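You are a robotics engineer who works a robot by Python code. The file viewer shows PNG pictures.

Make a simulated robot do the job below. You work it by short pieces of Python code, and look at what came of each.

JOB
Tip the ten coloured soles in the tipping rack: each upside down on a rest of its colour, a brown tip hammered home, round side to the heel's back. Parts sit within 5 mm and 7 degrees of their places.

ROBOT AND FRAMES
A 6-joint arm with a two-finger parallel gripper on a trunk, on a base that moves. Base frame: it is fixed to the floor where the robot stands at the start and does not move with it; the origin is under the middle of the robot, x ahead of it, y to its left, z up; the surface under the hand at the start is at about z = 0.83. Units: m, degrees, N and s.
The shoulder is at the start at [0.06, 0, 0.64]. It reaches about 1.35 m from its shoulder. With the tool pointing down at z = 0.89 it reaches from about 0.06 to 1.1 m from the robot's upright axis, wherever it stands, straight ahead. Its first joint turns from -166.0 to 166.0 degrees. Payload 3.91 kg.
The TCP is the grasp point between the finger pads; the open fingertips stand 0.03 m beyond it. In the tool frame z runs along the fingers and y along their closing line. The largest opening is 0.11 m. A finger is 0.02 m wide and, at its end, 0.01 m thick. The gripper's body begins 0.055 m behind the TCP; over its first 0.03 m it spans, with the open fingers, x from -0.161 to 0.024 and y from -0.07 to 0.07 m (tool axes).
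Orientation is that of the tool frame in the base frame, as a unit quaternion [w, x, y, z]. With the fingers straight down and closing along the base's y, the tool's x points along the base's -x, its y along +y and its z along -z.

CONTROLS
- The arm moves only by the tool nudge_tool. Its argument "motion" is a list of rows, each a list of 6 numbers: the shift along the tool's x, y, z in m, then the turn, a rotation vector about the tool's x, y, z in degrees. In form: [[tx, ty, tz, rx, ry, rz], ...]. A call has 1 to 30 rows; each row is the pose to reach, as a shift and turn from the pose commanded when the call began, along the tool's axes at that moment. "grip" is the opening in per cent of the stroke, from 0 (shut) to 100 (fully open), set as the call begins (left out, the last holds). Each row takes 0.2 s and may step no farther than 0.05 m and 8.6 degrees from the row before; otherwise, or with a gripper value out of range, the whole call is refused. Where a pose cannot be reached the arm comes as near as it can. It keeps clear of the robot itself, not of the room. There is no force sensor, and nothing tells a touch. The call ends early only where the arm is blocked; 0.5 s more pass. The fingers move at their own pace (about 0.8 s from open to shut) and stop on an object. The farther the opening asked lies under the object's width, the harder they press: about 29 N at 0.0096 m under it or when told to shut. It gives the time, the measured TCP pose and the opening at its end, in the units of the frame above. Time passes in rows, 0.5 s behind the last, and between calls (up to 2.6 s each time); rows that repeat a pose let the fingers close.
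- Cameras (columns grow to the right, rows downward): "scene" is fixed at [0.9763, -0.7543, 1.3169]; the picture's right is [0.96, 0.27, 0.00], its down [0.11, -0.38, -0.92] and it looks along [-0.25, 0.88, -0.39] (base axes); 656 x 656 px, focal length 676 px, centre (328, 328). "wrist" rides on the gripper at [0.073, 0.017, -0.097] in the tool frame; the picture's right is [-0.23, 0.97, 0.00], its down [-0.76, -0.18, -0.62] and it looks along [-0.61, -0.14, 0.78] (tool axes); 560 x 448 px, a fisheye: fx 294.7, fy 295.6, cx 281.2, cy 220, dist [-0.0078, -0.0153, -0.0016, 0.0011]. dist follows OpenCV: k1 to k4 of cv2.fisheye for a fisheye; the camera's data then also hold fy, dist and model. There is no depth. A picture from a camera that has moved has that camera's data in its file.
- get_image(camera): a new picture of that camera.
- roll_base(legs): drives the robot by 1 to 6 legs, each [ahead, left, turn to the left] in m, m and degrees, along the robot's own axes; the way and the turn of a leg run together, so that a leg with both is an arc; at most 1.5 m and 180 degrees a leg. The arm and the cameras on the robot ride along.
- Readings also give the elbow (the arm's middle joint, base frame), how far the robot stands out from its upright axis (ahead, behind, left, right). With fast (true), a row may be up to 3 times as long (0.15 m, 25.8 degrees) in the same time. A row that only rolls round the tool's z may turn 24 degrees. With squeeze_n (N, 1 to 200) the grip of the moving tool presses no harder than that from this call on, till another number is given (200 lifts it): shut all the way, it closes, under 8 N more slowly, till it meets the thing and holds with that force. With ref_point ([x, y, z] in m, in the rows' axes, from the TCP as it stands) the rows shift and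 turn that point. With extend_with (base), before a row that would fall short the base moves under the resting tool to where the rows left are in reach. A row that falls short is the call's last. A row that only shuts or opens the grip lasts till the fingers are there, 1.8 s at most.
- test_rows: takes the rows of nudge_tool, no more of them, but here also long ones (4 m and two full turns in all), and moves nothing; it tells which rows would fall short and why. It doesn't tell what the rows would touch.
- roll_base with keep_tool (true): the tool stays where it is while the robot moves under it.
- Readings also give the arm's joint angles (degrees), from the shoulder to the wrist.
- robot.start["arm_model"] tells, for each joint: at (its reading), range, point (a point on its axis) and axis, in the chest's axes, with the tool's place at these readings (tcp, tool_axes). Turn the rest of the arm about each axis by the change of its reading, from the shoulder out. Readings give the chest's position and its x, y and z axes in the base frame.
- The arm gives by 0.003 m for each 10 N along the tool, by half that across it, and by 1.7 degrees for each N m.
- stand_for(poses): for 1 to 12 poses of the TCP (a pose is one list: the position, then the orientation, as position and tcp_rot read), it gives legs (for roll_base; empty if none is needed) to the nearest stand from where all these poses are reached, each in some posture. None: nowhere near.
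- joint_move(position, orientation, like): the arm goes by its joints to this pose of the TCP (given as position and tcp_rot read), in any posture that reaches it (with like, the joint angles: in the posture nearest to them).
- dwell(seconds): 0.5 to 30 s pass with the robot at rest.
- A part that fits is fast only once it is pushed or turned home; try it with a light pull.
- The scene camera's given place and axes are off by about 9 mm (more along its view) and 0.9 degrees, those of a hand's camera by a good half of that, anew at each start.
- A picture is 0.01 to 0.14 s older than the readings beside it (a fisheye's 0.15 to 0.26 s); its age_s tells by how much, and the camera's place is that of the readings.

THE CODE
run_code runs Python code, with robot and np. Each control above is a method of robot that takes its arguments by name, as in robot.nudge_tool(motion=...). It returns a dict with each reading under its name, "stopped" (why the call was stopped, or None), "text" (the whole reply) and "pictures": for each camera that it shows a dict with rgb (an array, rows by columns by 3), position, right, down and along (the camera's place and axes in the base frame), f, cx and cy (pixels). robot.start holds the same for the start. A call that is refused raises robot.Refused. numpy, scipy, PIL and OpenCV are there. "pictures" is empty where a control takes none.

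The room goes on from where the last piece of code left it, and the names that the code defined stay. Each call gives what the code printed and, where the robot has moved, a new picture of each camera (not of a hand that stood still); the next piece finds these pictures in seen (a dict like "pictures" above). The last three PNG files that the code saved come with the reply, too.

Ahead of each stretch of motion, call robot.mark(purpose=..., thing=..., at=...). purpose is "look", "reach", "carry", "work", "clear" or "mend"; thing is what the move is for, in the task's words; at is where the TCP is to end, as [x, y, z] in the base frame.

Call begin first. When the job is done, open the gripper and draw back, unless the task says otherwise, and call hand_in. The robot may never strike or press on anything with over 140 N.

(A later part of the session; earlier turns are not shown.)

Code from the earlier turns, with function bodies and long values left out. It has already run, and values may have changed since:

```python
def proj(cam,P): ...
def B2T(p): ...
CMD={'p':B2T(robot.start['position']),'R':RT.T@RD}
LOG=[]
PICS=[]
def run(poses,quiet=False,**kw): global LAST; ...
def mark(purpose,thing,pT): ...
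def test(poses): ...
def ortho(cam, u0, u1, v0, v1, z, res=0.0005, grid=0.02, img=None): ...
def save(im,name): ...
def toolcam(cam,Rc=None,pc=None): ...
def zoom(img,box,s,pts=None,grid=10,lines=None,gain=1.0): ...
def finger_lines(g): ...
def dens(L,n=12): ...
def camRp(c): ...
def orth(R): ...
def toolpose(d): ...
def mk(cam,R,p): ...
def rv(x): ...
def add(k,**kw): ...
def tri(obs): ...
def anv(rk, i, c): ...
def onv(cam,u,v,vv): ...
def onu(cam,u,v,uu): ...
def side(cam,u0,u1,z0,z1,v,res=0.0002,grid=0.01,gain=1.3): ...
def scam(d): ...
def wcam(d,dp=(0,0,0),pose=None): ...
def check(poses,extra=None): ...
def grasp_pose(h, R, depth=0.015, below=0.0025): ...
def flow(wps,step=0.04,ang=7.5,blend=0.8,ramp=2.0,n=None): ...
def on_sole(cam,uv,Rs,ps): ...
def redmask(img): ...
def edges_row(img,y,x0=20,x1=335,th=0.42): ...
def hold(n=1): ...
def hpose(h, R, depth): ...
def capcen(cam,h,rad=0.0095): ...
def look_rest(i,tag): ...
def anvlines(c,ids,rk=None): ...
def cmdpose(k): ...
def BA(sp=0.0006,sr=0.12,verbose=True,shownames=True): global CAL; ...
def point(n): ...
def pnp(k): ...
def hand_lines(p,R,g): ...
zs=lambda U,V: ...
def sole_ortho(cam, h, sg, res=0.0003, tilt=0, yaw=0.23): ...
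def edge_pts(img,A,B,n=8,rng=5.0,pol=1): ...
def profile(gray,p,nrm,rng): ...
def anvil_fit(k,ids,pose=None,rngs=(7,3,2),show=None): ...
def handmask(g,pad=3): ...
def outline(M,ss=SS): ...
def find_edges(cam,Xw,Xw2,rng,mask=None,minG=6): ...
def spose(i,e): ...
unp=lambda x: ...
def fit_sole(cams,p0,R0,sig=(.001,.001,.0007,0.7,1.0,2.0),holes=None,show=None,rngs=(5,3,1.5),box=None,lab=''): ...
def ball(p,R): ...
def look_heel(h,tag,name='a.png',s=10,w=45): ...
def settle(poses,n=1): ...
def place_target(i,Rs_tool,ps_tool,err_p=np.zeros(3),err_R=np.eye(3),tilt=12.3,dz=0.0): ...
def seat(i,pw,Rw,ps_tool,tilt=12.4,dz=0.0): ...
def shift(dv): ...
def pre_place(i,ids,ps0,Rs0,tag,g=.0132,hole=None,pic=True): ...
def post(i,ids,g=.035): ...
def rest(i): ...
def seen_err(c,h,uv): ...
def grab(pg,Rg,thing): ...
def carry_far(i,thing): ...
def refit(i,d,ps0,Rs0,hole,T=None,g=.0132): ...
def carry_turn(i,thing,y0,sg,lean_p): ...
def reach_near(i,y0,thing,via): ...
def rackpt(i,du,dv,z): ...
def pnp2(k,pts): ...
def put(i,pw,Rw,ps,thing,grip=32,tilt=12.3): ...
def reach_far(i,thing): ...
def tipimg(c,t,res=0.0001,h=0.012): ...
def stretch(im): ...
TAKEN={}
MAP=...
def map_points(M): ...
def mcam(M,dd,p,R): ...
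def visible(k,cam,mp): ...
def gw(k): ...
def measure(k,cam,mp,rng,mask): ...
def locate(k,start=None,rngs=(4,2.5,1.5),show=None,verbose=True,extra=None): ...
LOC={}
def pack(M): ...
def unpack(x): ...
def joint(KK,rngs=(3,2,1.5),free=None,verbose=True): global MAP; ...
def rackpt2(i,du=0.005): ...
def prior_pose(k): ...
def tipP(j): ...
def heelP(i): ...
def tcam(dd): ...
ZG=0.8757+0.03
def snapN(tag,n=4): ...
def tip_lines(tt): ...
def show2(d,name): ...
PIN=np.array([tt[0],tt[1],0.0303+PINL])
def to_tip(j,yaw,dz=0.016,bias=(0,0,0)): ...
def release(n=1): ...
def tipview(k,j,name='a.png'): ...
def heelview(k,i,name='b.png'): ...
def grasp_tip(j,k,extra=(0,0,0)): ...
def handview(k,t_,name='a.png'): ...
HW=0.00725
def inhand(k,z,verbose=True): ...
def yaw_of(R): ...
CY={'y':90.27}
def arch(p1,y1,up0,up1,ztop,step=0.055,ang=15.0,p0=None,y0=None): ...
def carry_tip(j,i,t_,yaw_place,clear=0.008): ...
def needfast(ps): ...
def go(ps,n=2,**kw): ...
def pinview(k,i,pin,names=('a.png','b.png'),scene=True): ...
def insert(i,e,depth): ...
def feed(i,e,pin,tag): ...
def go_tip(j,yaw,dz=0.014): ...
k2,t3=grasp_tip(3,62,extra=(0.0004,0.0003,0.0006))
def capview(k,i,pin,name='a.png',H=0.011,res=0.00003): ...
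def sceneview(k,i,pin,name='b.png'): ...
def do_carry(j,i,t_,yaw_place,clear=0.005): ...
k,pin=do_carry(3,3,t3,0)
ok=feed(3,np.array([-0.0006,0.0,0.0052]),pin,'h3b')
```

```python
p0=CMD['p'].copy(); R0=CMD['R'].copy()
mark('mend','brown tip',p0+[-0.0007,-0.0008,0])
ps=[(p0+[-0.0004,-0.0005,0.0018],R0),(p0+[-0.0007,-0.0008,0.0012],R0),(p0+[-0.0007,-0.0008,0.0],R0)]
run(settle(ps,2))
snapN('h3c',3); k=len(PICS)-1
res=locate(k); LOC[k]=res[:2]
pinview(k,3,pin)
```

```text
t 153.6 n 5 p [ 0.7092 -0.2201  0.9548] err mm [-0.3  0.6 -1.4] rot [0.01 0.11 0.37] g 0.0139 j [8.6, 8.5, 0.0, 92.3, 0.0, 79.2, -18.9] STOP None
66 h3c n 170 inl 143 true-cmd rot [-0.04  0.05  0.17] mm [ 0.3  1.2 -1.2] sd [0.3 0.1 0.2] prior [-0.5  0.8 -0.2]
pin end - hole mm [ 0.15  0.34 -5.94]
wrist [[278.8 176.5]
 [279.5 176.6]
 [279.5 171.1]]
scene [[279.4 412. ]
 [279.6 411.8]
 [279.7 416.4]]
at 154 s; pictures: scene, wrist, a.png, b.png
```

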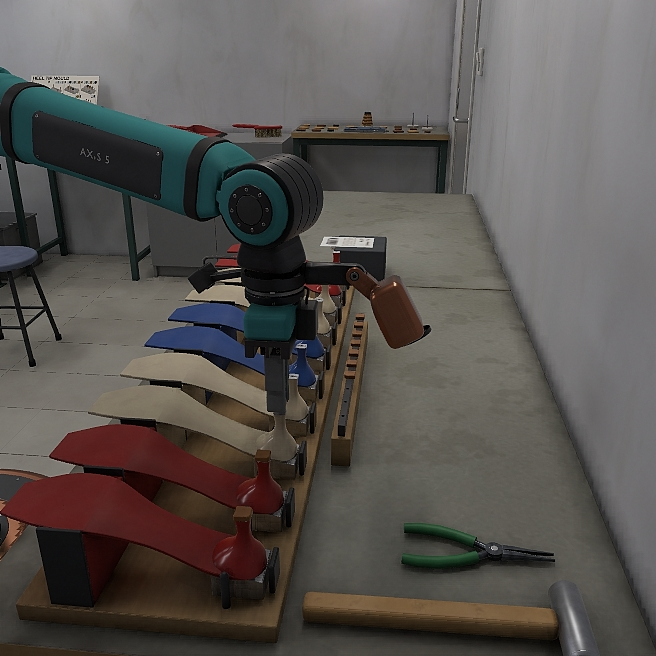

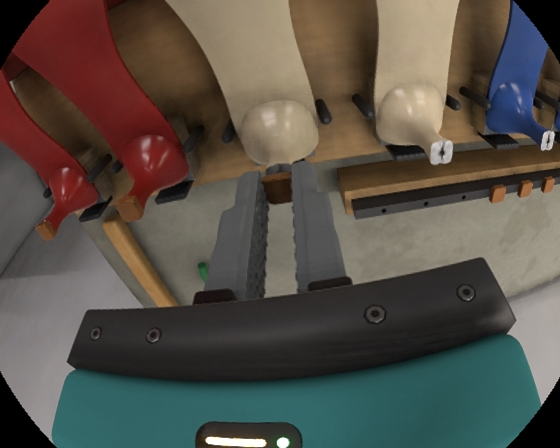

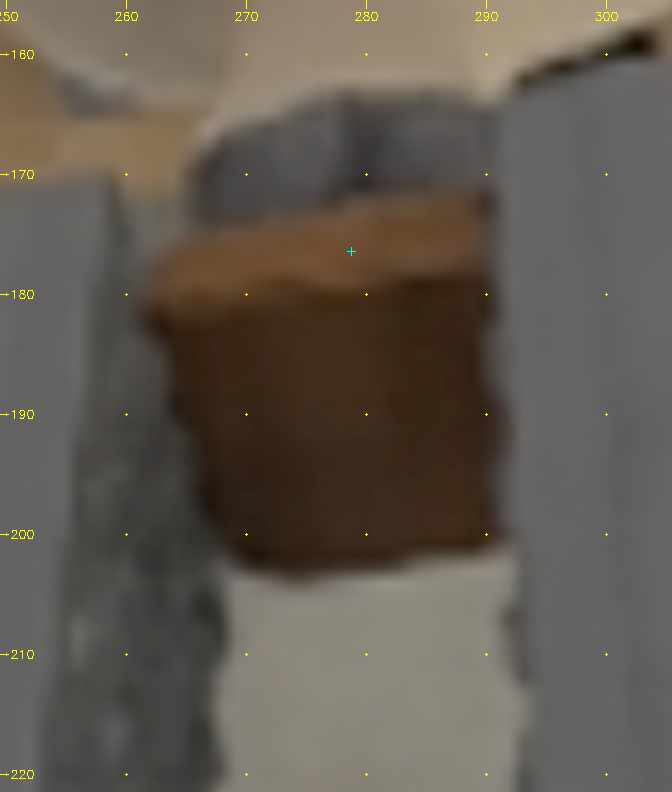

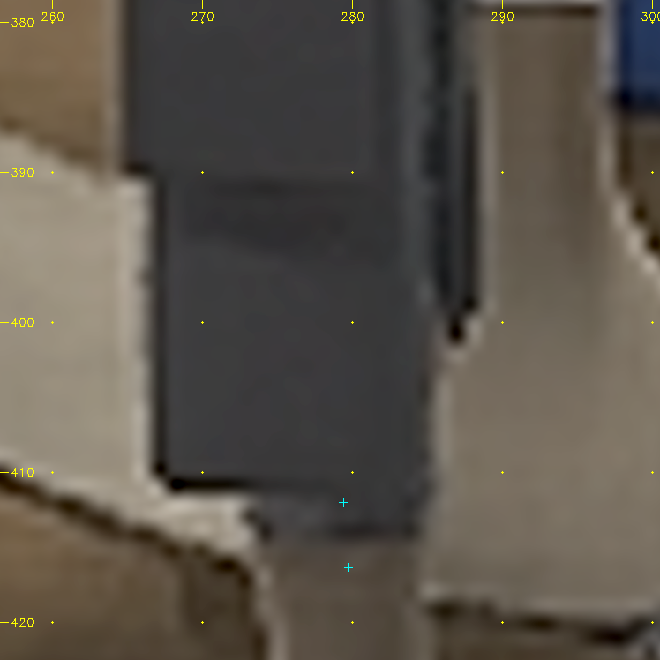

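```python
def finish(dz=0.005):
    p0=CMD['p'].copy(); R0=CMD['R'].copy()
    mark('work','brown tip',p0-[0,0,dz])
    run([(p0-[0,0,dz*0.6],R0),(p0-[0,0,dz],R0),(p0-[0,0,dz],R0)])
finish()
release()
k=go_tip(5,90)
tipview(k,5)
heelview(k,3)
```

```text
t 154.5 n 3 p [ 0.7098 -0.2216  0.9502] err mm [ 0.3 -0.8 -1. ] rot [0.02 0.23 0.37] g 0.0139 j [8.6, 8.6, 0.0, 92.6, 0.0, 78.7, -19.0] STOP None
t 155.1 n 1 p [ 0.7093 -0.2218  0.9499] err mm [-0.2 -1.  -1.3] rot [0.02 0.23 0.37] g 0.0261 j [8.7, 8.6, 0.0, 92.7, 0.0, 78.7, -19.0] STOP None
rows 11 hand max u 0.903  min z 0.970
t 158.5 n 13 p [ 0.7751 -0.0078  0.9189] err mm [-1.9  0.  -0.8] rot [ 0.09  0.07 -0.29] g 0.0261 j [-9.5, 12.1, 0.0, 91.3, 0.0, 76.5, -89.8] STOP None
67 t5a n 121 inl 87 true-cmd rot [ 0.08  0.19 -0.12] mm [-1.2  1.6 -0.3] sd [0.1 0.2 0.4] prior [-0.7  0.3  0.2]
tip in tool mm [ 1.67 -1.34 38.34]
at 158 s; pictures: scene, wrist, a.png, b.png
```

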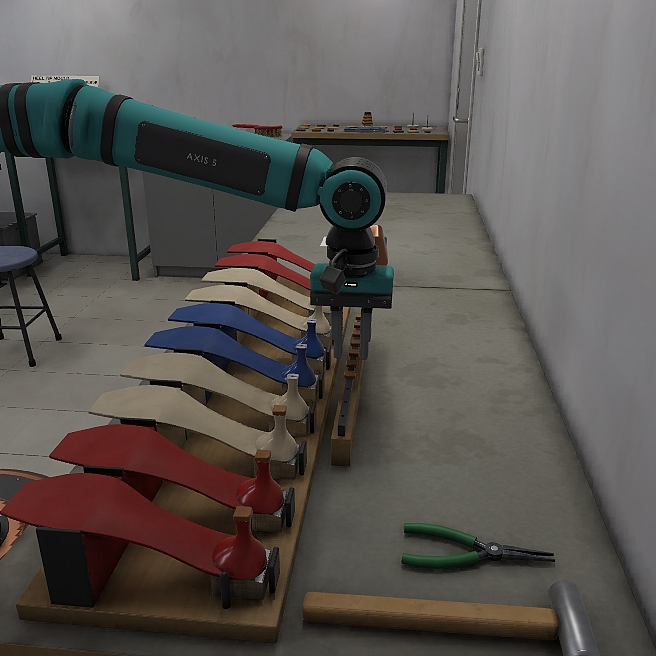

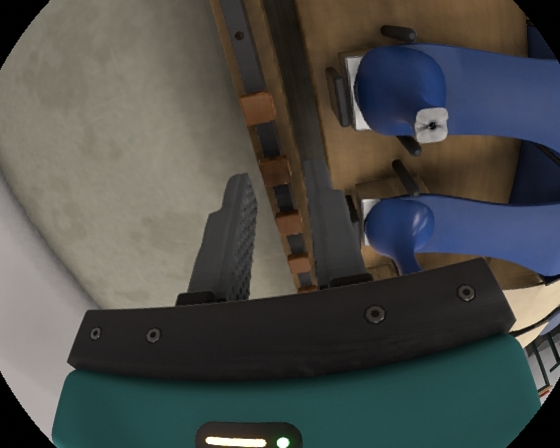

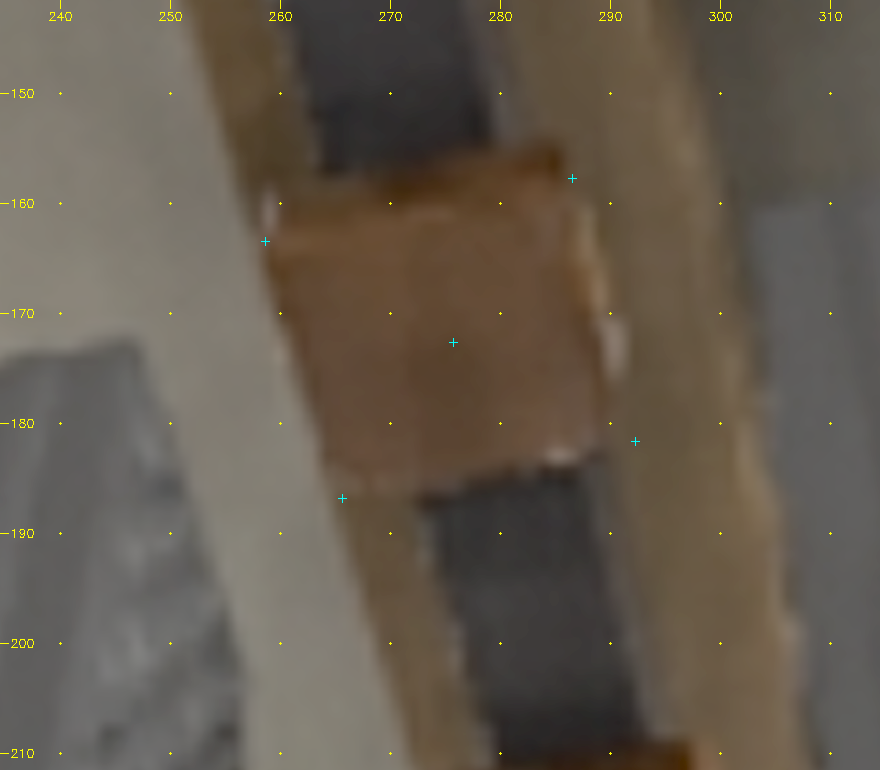

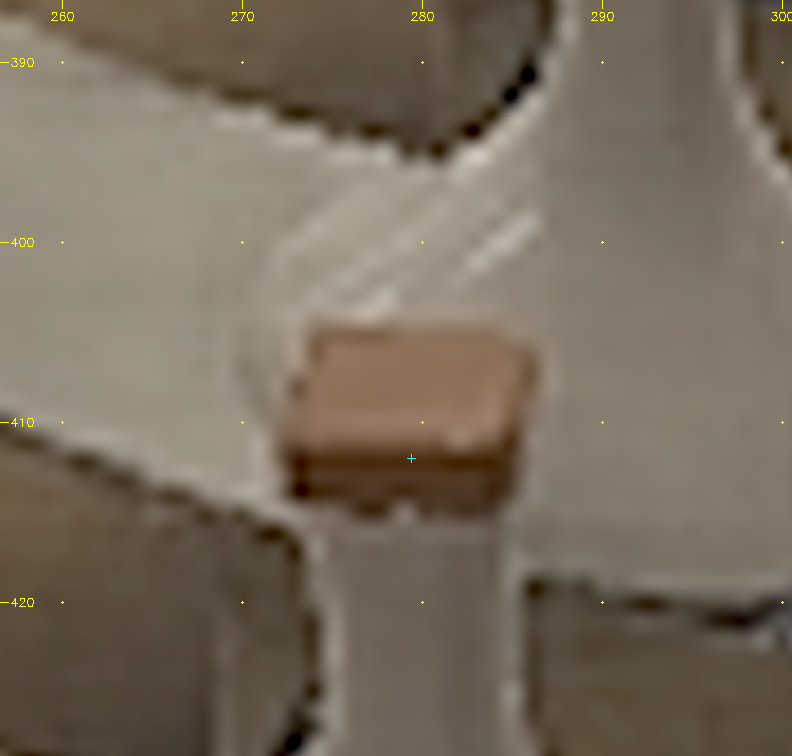

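```python
def rest_(s=0.5):
    r=robot.dwell(seconds=s)
    L=dict(LOG[-1]); L['t']=r['time_s']; L['p']=B2T(np.array(r['position'])) if callable(B2T) else B2T@np.array(r['position']); L['j']=r['joint angles']
    LOG.append(L); print('t',L['t'],'err',np.round((L['p']-L['cp'])*1e3,1),L['j'])
rest_()
snapN('t5b',3); k=len(PICS)-1
res=locate(k); LOC[k]=res[:2]
tipview(k,5)
```

```text
t 159.0 err [-1.9  0.1 -0.8] [-9.5, 12.1, 0.0, 91.3, 0.0, 76.5, -89.8]
68 t5b n 123 inl 86 true-cmd rot [-0.02  0.15 -0.19] mm [-1.2  0.6 -0.4] sd [0.1 0.2 0.4] prior [-0.7  0.4  0.2]
tip in tool mm [ 0.63 -1.31 38.24]
at 159 s; pictures: scene, wrist, a.png
```

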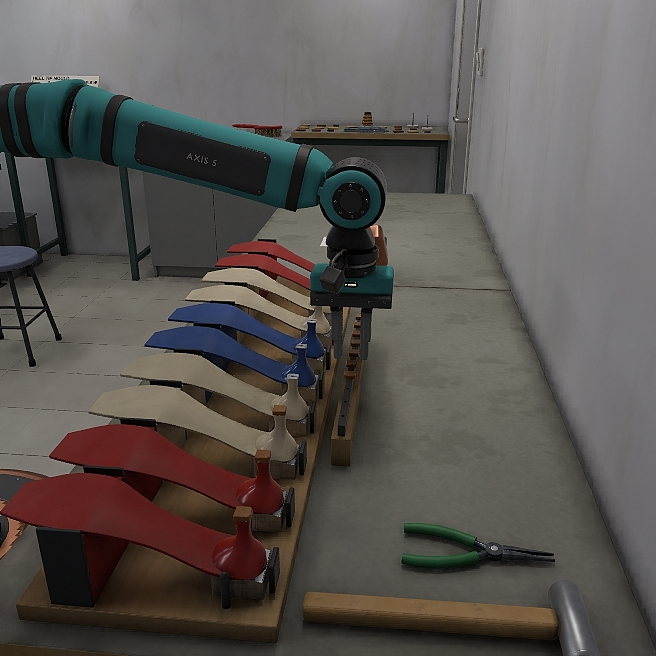

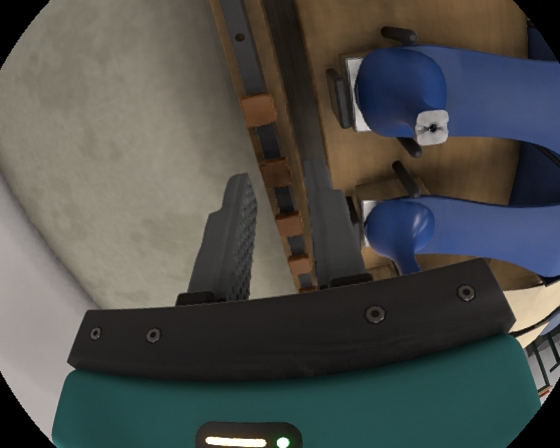

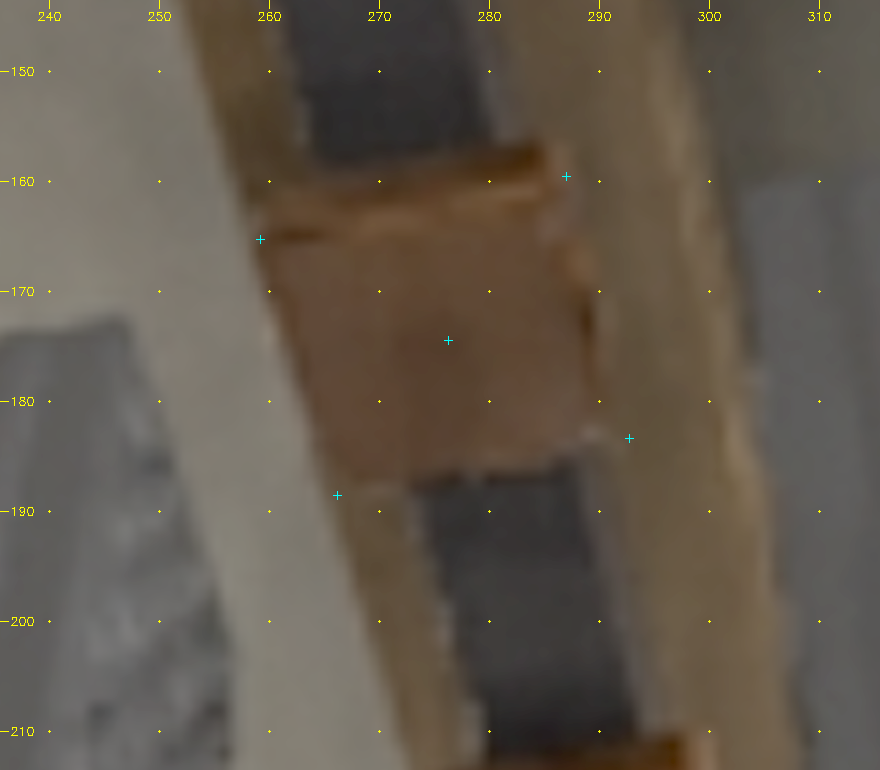

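```python
def grasp_tip(j,k):
    pt,Rt=LOC[k]; t=tipP(j)
    p0=CMD['p'].copy(); R0=CMD['R'].copy()
    err=pt-p0
    want=np.array([t[0],t[1],ZG])
    cmd=want-np.array([0.4*err[0],0.3*err[1],0.5*err[2]-0.0003])
    dlt=cmd-p0
    print('move mm',np.round(dlt*1e3,2)); assert np.abs(dlt[:2]).max()<0.004
    ps=[(p0+dlt*0.35,R0),(p0+dlt*0.8,R0),(p0+dlt,R0)]
    mark('reach','brown tip',want)
    run(settle(ps,1))
    run(hold(1),grip=0)
    snapN('t%dg'%j,3)
    k2=len(PICS)-1
    res=locate(k2); LOC[k2]=res[:2]
    pt,Rt=LOC[k2]
    t_=Rt.T@(t-pt); print('tip top in tool mm',np.round(t_*1e3,2))
    x=inhand(k2,t_[2])
    t_[0]=0.5*(x+t_[0])-0.0001; t_[1]=-0.0001
    return k2,t_
def do_carry(j,i,t_,yaw_place,clear=0.004):
    ps,pin,at,y1=carry_tip(j,i,t_,yaw_place,clear=clear)
    TAKEN[j]=len(PICS)
    mark('carry','brown tip',at)
    r=go(ps,1); CY['y']=y1
    rest_()
    snapN('h%da'%i,3); k=len(PICS)-1
    res=locate(k); LOC[k]=res[:2]
    capview(k,i,pin); sceneview(k,i,pin)
    return k,pin
k2,t5=grasp_tip(5,68)
g=LOG[-1]['g']; assert 0.0125<g<0.0155 and 0.022<t5[2]<0.027
k,pin=do_carry(5,4,t5,0)
handview(k,t5,'c.png')
```

```text
move mm [  0.48  -0.19 -13.49]
t 159.9 n 4 p [ 0.7785 -0.0067  0.906 ] err mm [ 1.   1.4 -0.2] rot [ 0.01  0.16 -0.38] g 0.0261 j [-9.6, 12.5, 0.0, 92.3, 0.0, 75.2, -89.8] STOP None
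t 160.4 n 1 p [ 0.7786 -0.0065  0.906 ] err mm [ 1.1  1.6 -0.2] rot [-0.06  0.25 -0.38] g 0.0139 j [-9.6, 12.5, 0.0, 92.3, -0.1, 75.2, -89.7] STOP None
69 t5g n 65 inl 48 true-cmd rot [-0.2   0.08 -0.3 ] mm [ 0.2  1.6 -0.7] sd [0.2 0.2 0.6] prior [1.  1.6 0.3]
tip top in tool mm [ 1.35  0.66 24.46]
edges x mm [1.8 1.4]
t 163.1 n 11 p [ 0.7125 -0.1309  0.9627] err mm [ 0.  -2.6 -1.1] rot [-0.23  0.02  0.03] g 0.0139 j [1.0, 6.5, 0.0, 93.9, -0.2, 79.4, -10.8] STOP None
t 163.6 err [-0.  -2.9 -1.2] [1.0, 6.5, 0.0, 93.9, -0.2, 79.4, -10.8]
70 h4a n 195 inl 181 true-cmd rot [-0.17  0.07  0.14] mm [-0.1 -1.3 -0.7] sd [0.3 0.1 0.2] prior [ 0.  -1.5 -0.5]
pin end - map hole mm [-0.13 -1.4   3.34]
scene hole, pin [[292.3, 375.7], [291.9, 373.8]]
at 164 s; pictures: scene, wrist, a.png, b.png, c.png
```

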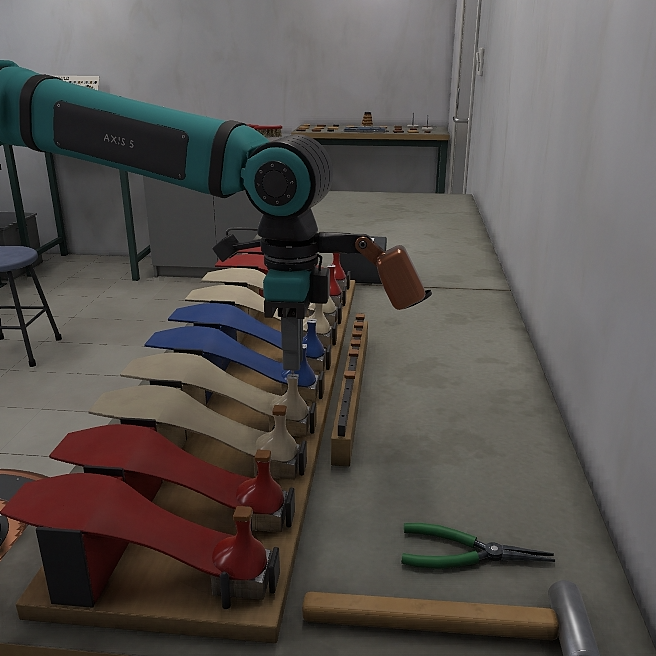

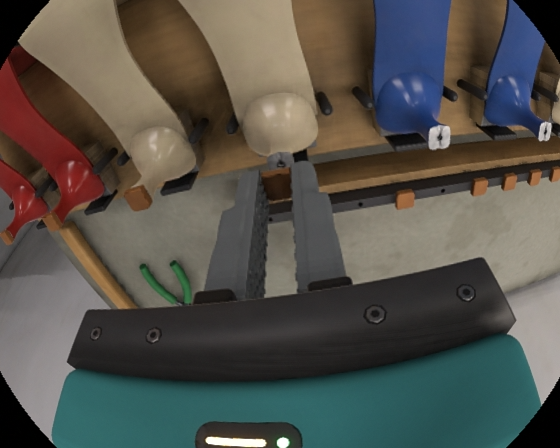

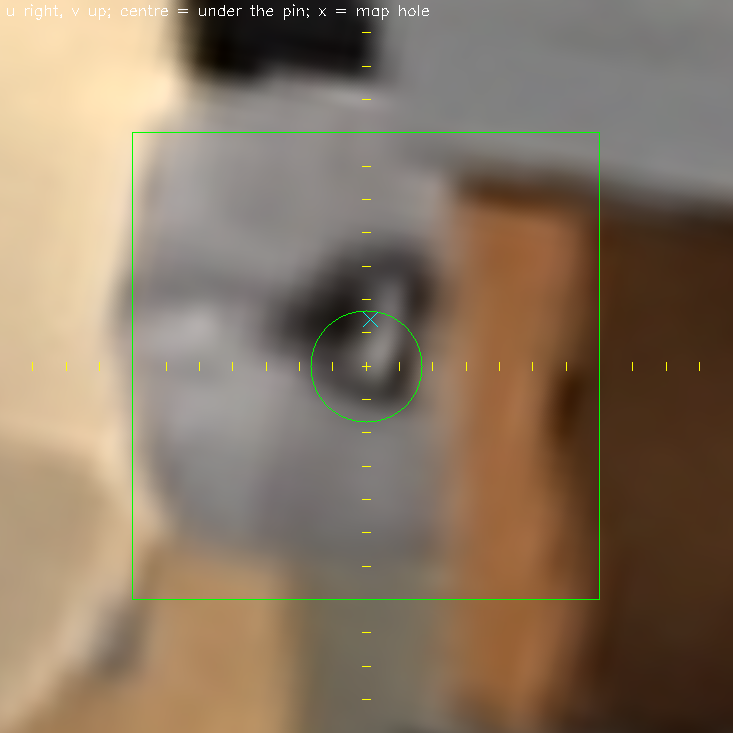

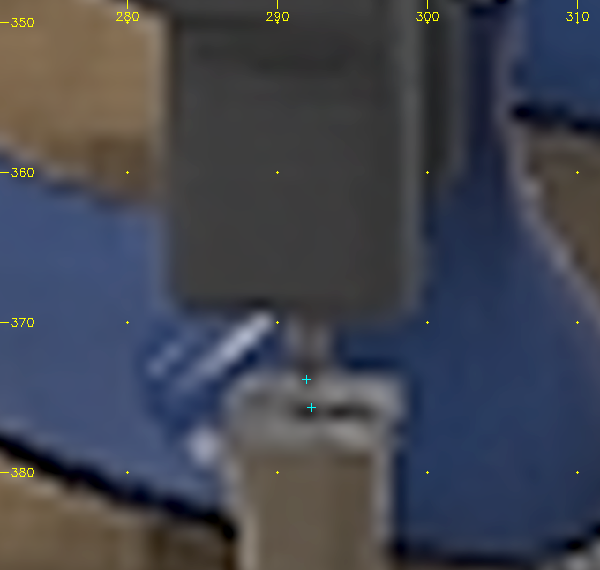

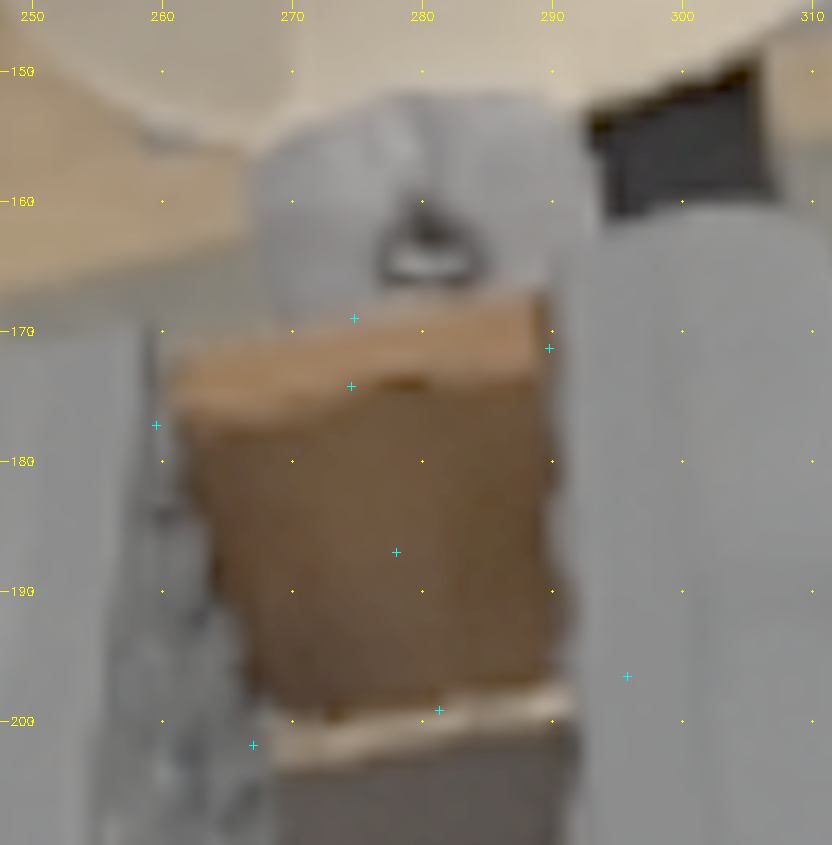

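```python
def trim(i,pin,du,dv,dz,tag):
    p0=CMD['p'].copy(); R0=CMD['R'].copy(); dl=np.array([du,dv,dz])*1e-3
    mark('carry','brown tip',p0+dl)
    run(settle([(p0+dl*0.5,R0),(p0+dl,R0)],3))
    snapN(tag,3); k=len(PICS)-1
    res=locate(k); LOC[k]=res[:2]
    capview(k,i,pin); sceneview(k,i,pin)
    return k
k=trim(4,pin,-0.1,1.2,-1.2,'h4b')
```

```text
t 164.7 n 5 p [ 0.7124 -0.1293  0.9607] err mm [ 0.  -2.1 -1.9] rot [-0.11  0.01  0.03] g 0.0139 j [0.8, 6.6, 0.0, 94.0, -0.2, 79.3, -10.6] STOP None
71 h4b n 199 inl 187 true-cmd rot [-0.2   0.04  0.15] mm [ 0.7 -0.  -1. ] sd [0.3 0.1 0.2] prior [-0.  -1.  -0.8]
pin end - map hole mm [0.61 1.04 1.81]
scene hole, pin [[292.3, 375.7], [292.8, 374.1]]
at 165 s; pictures: scene, wrist, a.png, b.png
```

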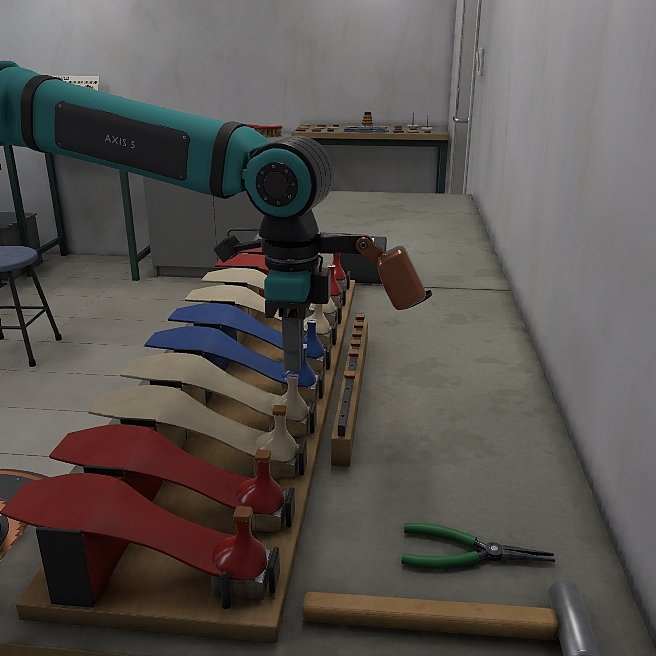

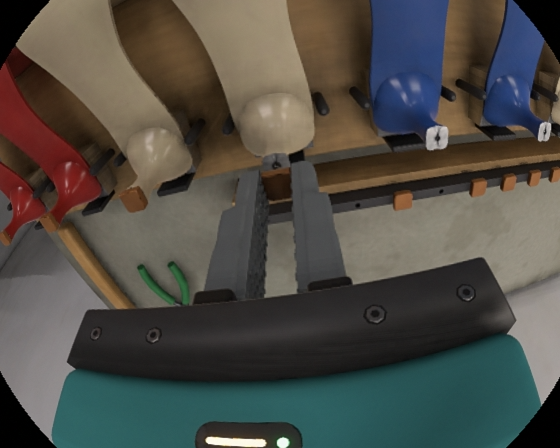

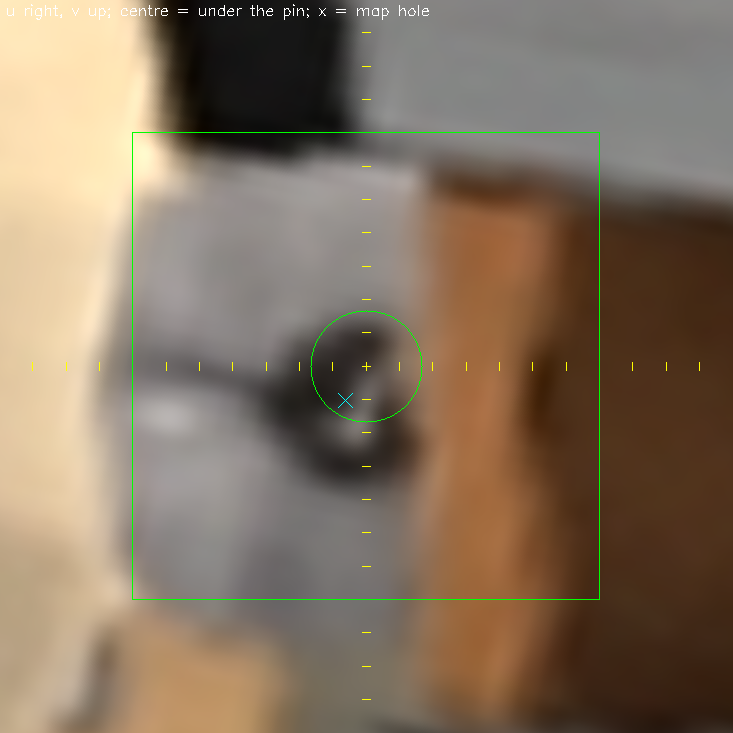

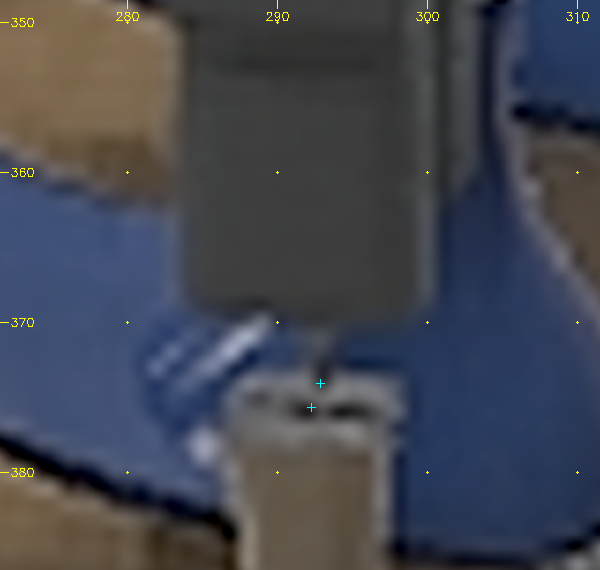

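```python
def enter(i,rows,pin,tag):
    p0=CMD['p'].copy(); R0=CMD['R'].copy()
    ps=[(p0+np.array(r_)*1e-3,R0) for r_ in rows]
    mark('work','brown tip',ps[-1][0])
    run(settle(ps,2))
    snapN(tag,2); k=len(PICS)-1
    res=locate(k); LOC[k]=res[:2]; pt,Rt=LOC[k]
    e2=pt+Rt@pin-heelP(i); rz=LOG[-1]['p'][2]-LOG[-1]['cp'][2]
    print('pin end - hole',np.round(e2*1e3,2),'reading z err',round(rz*1e3,1))
    ok=e2[2]<-0.0026 and rz<0.002
    if not ok: capview(k,i,pin); sceneview(k,i,pin)
    return ok,e2
ok,e2=enter(4,[(-0.4,-1.2,-0.6),(-0.7,-1.9,-1.8),(-0.7,-2.2,-3.6),(-0.7,-2.2,-6.3)],pin,'h4c'); print(ok)
if ok:
    finish(0.0108+e2[2]); release()
    k=go_tip(4,90); tipview(k,4); heelview(k,4)
```

```text
t 166.0 n 6 p [ 0.7112 -0.13    0.9543] err mm [-0.4 -0.6 -2. ] rot [-0.11  0.01  0.03] g 0.0139 j [1.1, 6.6, 0.0, 94.6, -0.1, 78.7, -10.9] STOP None
72 h4c n 186 inl 172 true-cmd rot [-0.18  0.11  0.18] mm [ 0.7 -0.1 -0.9] sd [0.3 0.1 0.2] prior [-0.2 -0.8 -1.2]
pin end - hole [-0.16 -1.25 -4.39] reading z err -2.0
True
t 167.0 n 3 p [ 0.7121 -0.128   0.9477] err mm [ 0.4  1.4 -2.2] rot [-0.22  0.13  0.03] g 0.0139 j [1.0, 6.6, 0.0, 95.3, -0.2, 77.9, -10.8] STOP None
t 167.6 n 1 p [ 0.712  -0.1297  0.948 ] err mm [ 0.3 -0.4 -1.9] rot [-0.11  0.12  0.03] g 0.0259 j [1.0, 6.7, 0.0, 95.3, -0.1, 77.9, -10.8] STOP None
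rows 10 hand max u 0.907  min z 0.970
t 170.1 n 12 p [ 0.7785 -0.0437  0.9207] err mm [1.3 0.2 1. ] rot [-0.22  0.26 -0.13] g 0.0259 j [-6.7, 12.4, 0.0, 90.8, -0.2, 76.8, -92.6] STOP None
73 t4a n 98 inl 77 true-cmd rot [-0.07  0.27 -0.02] mm [1.1 1.1 1.2] sd [0.1 0.2 0.4] prior [1.2 0.1 0.8]
tip in tool mm [ 1.03  0.96 39.93]
at 170 s; pictures: scene, wrist, a.png, b.png
```

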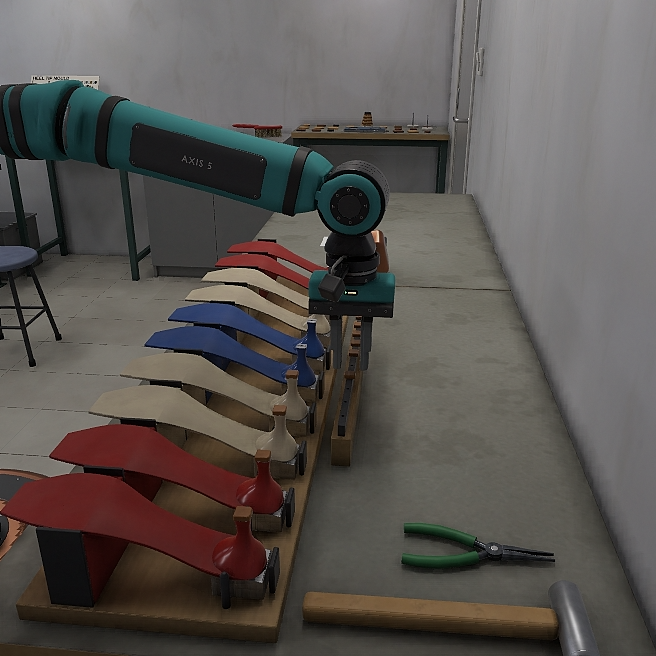

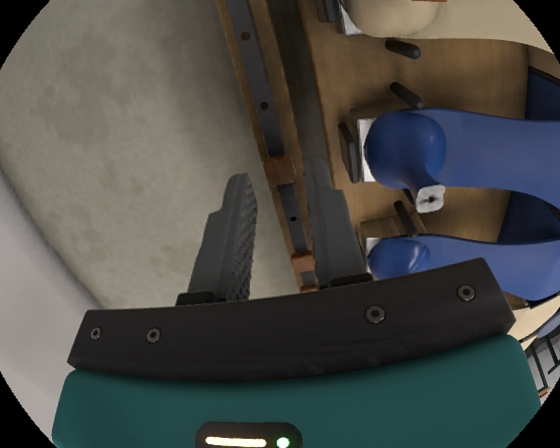

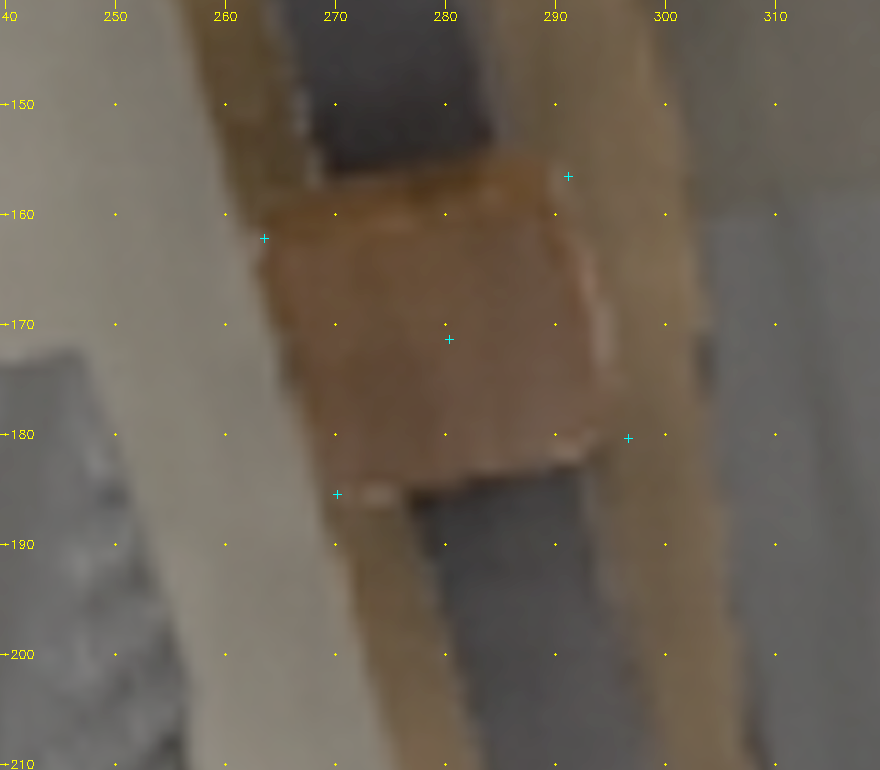

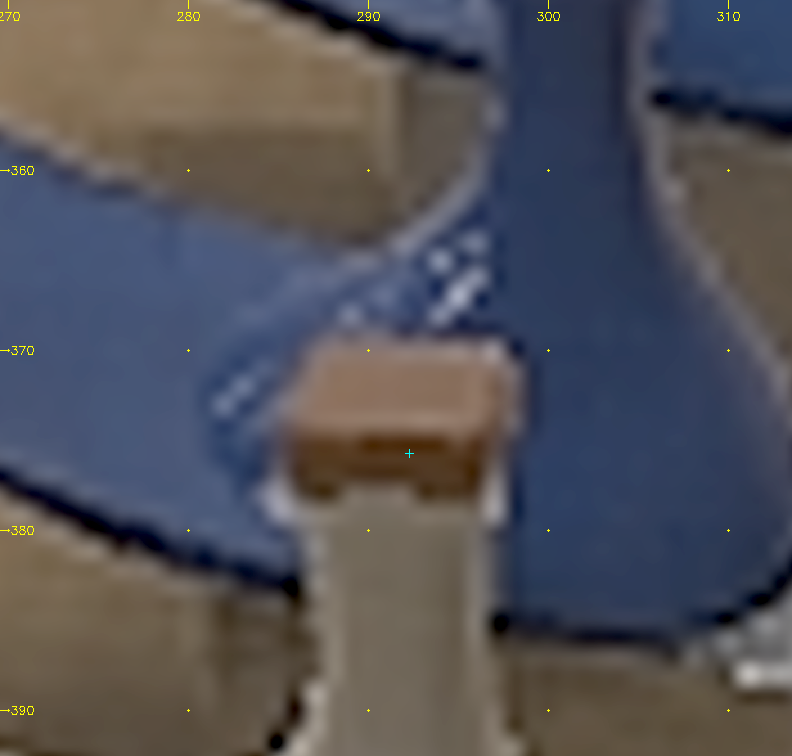

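```python
MAP['soles'][3,1]-=0.0008
k2,t4=grasp_tip(4,73)
g=LOG[-1]['g']; assert 0.0125<g<0.0155 and 0.022<t4[2]<0.027
ps,pin,at,y1=carry_tip(4,5,t4,-90,clear=0.004)
print(len(ps)); check(ps)
k,pin=do_carry(4,5,t4,-90)
handview(k,t4,'c.png')
```

```text
move mm [ -0.46  -0.32 -14.32]
t 171.1 n 4 p [ 0.7781 -0.0446  0.9055] err mm [ 1.4 -0.4  0.1] rot [-0.15  0.17 -0.38] g 0.0259 j [-6.6, 12.7, 0.0, 92.1, -0.2, 75.2, -92.6] STOP None
t 171.6 n 1 p [ 0.7776 -0.0445  0.9051] err mm [ 0.9 -0.3 -0.3] rot [-0.1  -0.24  0.19] g 0.0143 j [-6.6, 12.5, 0.0, 92.3, -0.1, 74.8, -93.1] STOP None
74 t4g n 56 inl 46 true-cmd rot [-0.01  0.21  0.16] mm [ 1.5 -0.6 -0.3] sd [0.2 0.2 0.5] prior [ 1.4  0.  -0. ]
tip top in tool mm [-0.95  0.97 24.02]
edges x mm [-0.1 -0.1]
15
rows 15 hand max u 0.936  min z 0.966
t 175.3 n 16 p [ 0.711  -0.0355  0.9628] err mm [ 1.5  0.7 -0.6] rot [0.09 0.07 0.33] g 0.0143 j [-7.1, 5.4, 0.0, 95.1, 0.1, 79.4, 87.2] STOP None
t 175.8 err [ 1.5  0.7 -0.8] [-7.1, 5.4, 0.0, 95.1, 0.1, 79.5, 87.6]
75 h5a n 136 inl 117 true-cmd rot [ 0.09 -0.06  0.52] mm [0.8 0.6 1.8] sd [0.4 0.2 0.4] prior [ 1.   0.8 -0. ]
pin end - map hole mm [0.82 0.64 5.76]
scene hole, pin [[301.7, 345.8], [302.3, 341.8]]
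at 176 s; pictures: scene, wrist, a.png, b.png, c.png
```

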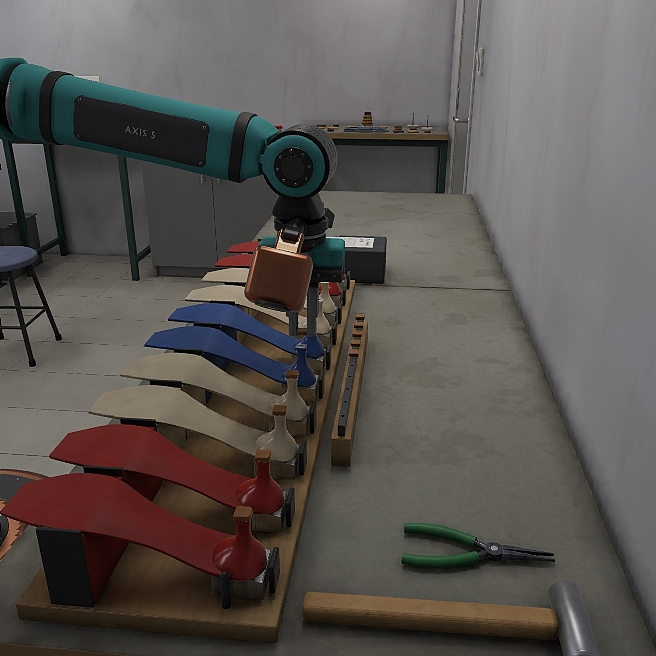

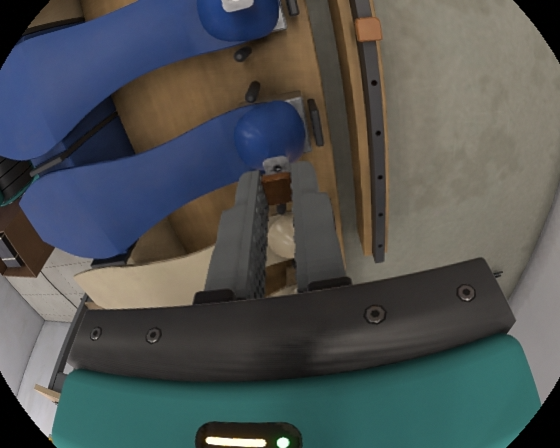

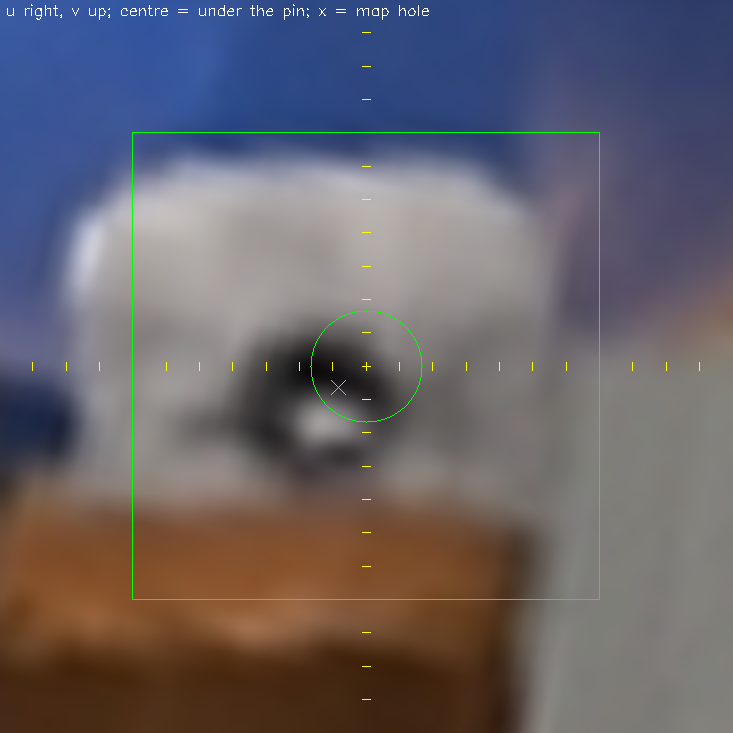

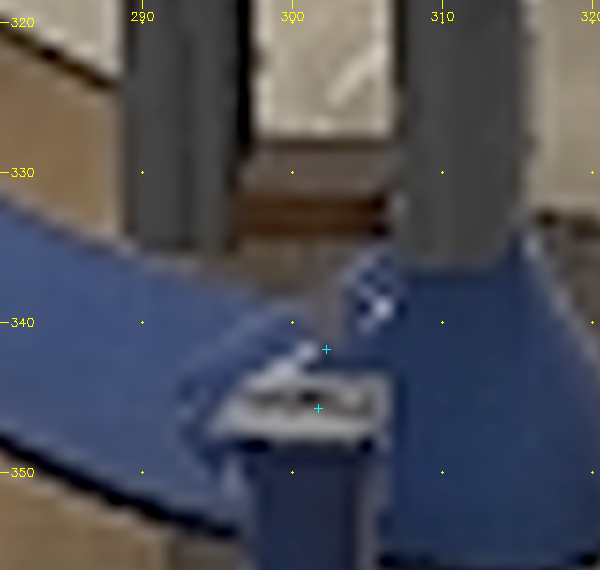

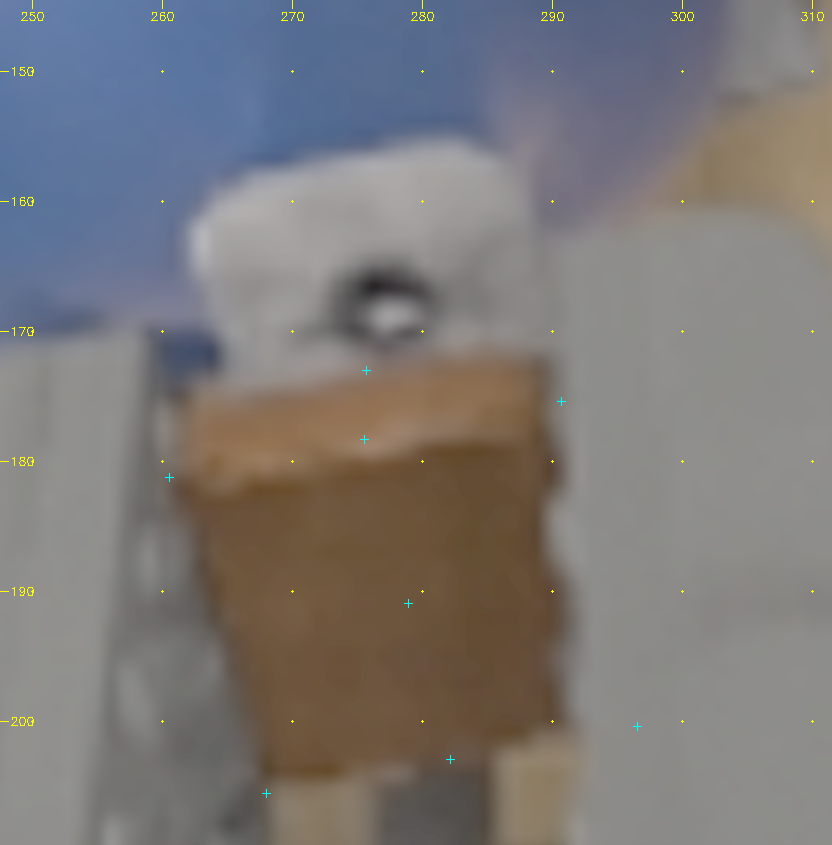

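```python
def scenetip(k,pin):
    d=PICS[k]; pt,Rt=LOC[k]; c=scam(d); e=pt+Rt@pin
    P=np.array([e+[0,HW,0.0197],e+[0,-HW,0.0197],e+[0,-HW,0.0147],e])
    q=proj(c,P); print('pred rows far-top, near-top, near-bottom, pin end',np.round(q[:,1],2),'col',np.round(q[:,0],1))
    J=[(proj(c,(e+dd)[None])-proj(c,e[None]))[0] for dd in np.eye(3)*1e-3]; print('px per mm u,v,z',np.round(J,2).tolist())
    u=int(round(q[1,0])); g=d['s']['rgb'].astype(float)
    for r_ in range(int(q[0,1])-3,int(q[3,1])+8): print(r_,np.round(g[r_,u-3:u+3].mean(0)).astype(int), np.round(g[r_,u-3:u+4].mean(1)).astype(int))
scenetip(75,pin)
```

```text
pred rows far-top, near-top, near-bottom, pin end [326.76 330.86 334.21 341.82] col [302.8 301.3 301.3 302.3]
px per mm u,v,z [[0.71, 0.03], [0.11, -0.29], [-0.01, -0.66]]
323 [134 123 105] [ 89 142 132 118 126 118 160]
324 [147 136 118] [153 138 132 121 116 144 164]
325 [146 134 117] [145 133 128 117 118 152 114]
326 [143 132 115] [152 140 137 124 117 108 107]
327 [140 129 115] [107 124 139 127 152 120 113]
328 [47 37 27] [42 39 35 34 35 36 37]
329 [64 53 47] [62 51 54 53 54 52 53]
330 [66 55 48] [58 56 58 56 55 55 53]
331 [64 50 42] [46 48 53 58 54 53 55]
332 [40 23 11] [26 27 23 23 25 25 21]
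333 [43 25 13] [26 26 29 28 29 25 22]
334 [36 20  9] [21 20 22 24 24 20 20]
335 [61 49 40] [50 48 54 43 54 51 53]
336 [58 50 44] [49 49 56 47 54 48 67]
337 [58 51 48] [48 47 47 48 54 70 86]
338 [54 51 56] [50 45 46 55 60 65 49]
339 [65 67 82] [66 81 79 72 63 68 46]
340 [55 60 83] [82 64 55 67 62 65 45]
341 [47 54 80] [60 57 61 59 62 65 48]
342 [56 64 90] [ 57  49  77 138  49  51  46]
343 [64 70 91] [ 62 135 136  45  36  37  36]
344 [110 112 122] [139 129 115 110  99  98  79]
345 [51 50 52] [ 56  50  67  13  43  78 115]
346 [93 92 92] [ 98 110  83 101  90  72  67]
347 [132 131 134] [126 131 135 133 135 134 121]
348 [31 34 43] [ 6 46 42 38 45 38 54]
at 176 s; pictures: none, as the robot has not moved
```

```python
ok,e2=enter(5,[(-0.8,-0.3,-1.0),(-1.3,-0.6,-3.0),(-1.3,-0.6,-5.5),(-1.3,-0.6,-9.4)],pin,'h5b'); print(ok)
if ok:
    finish(0.006); release()
    k=go_tip(7,-90); tipview(k,7); heelview(k,5)
```

```text
t 177.0 n 6 p [ 0.7081 -0.0391  0.9531] err mm [-0.1 -2.3 -0.9] rot [ 0.17  0.15 -0.24] g 0.0143 j [-6.8, 5.3, 0.0, 96.3, 0.1, 78.4, 87.4] STOP None
76 h5b n 136 inl 108 true-cmd rot [0.32 0.23 0.08] mm [ 0.7 -1.1  0.6] sd [0.4 0.2 0.5] prior [-0.2 -0.4 -0.3]
pin end - hole [-0.74 -1.45 -4.79] reading z err -0.9
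True
t 178.1 n 3 p [ 0.7072 -0.036   0.9459] err mm [-1.   0.8 -2.1] rot [ 0.17  0.15 -0.24] g 0.0143 j [-6.9, 5.4, 0.0, 96.9, 0.1, 77.7, 87.5] STOP None
t 178.7 n 1 p [ 0.7078 -0.0374  0.9481] err mm [-0.3 -0.6  0.1] rot [ 0.17  0.15 -0.24] g 0.027 j [-6.9, 5.4, 0.0, 96.8, 0.0, 77.8, 87.5] STOP None
rows 8 hand max u 0.847  min z 0.970
t 180.8 n 10 p [0.7768 0.0665 0.9176] err mm [ 0.2  2.5 -2.1] rot [ 0.01  0.16 -0.29] g 0.027 j [-15.4, 12.7, 0.0, 90.7, 0.1, 76.7, 95.9] STOP None
77 t7a n 157 inl 135 true-cmd rot [ 0.16  0.13 -0.09] mm [0.7 2.4 0.4] sd [0.1 0.2 0.2] prior [ 0.   2.8 -0.9]
tip in tool mm [-2.5  -0.6  39.02]
at 181 s; pictures: scene, wrist, a.png, b.png
```

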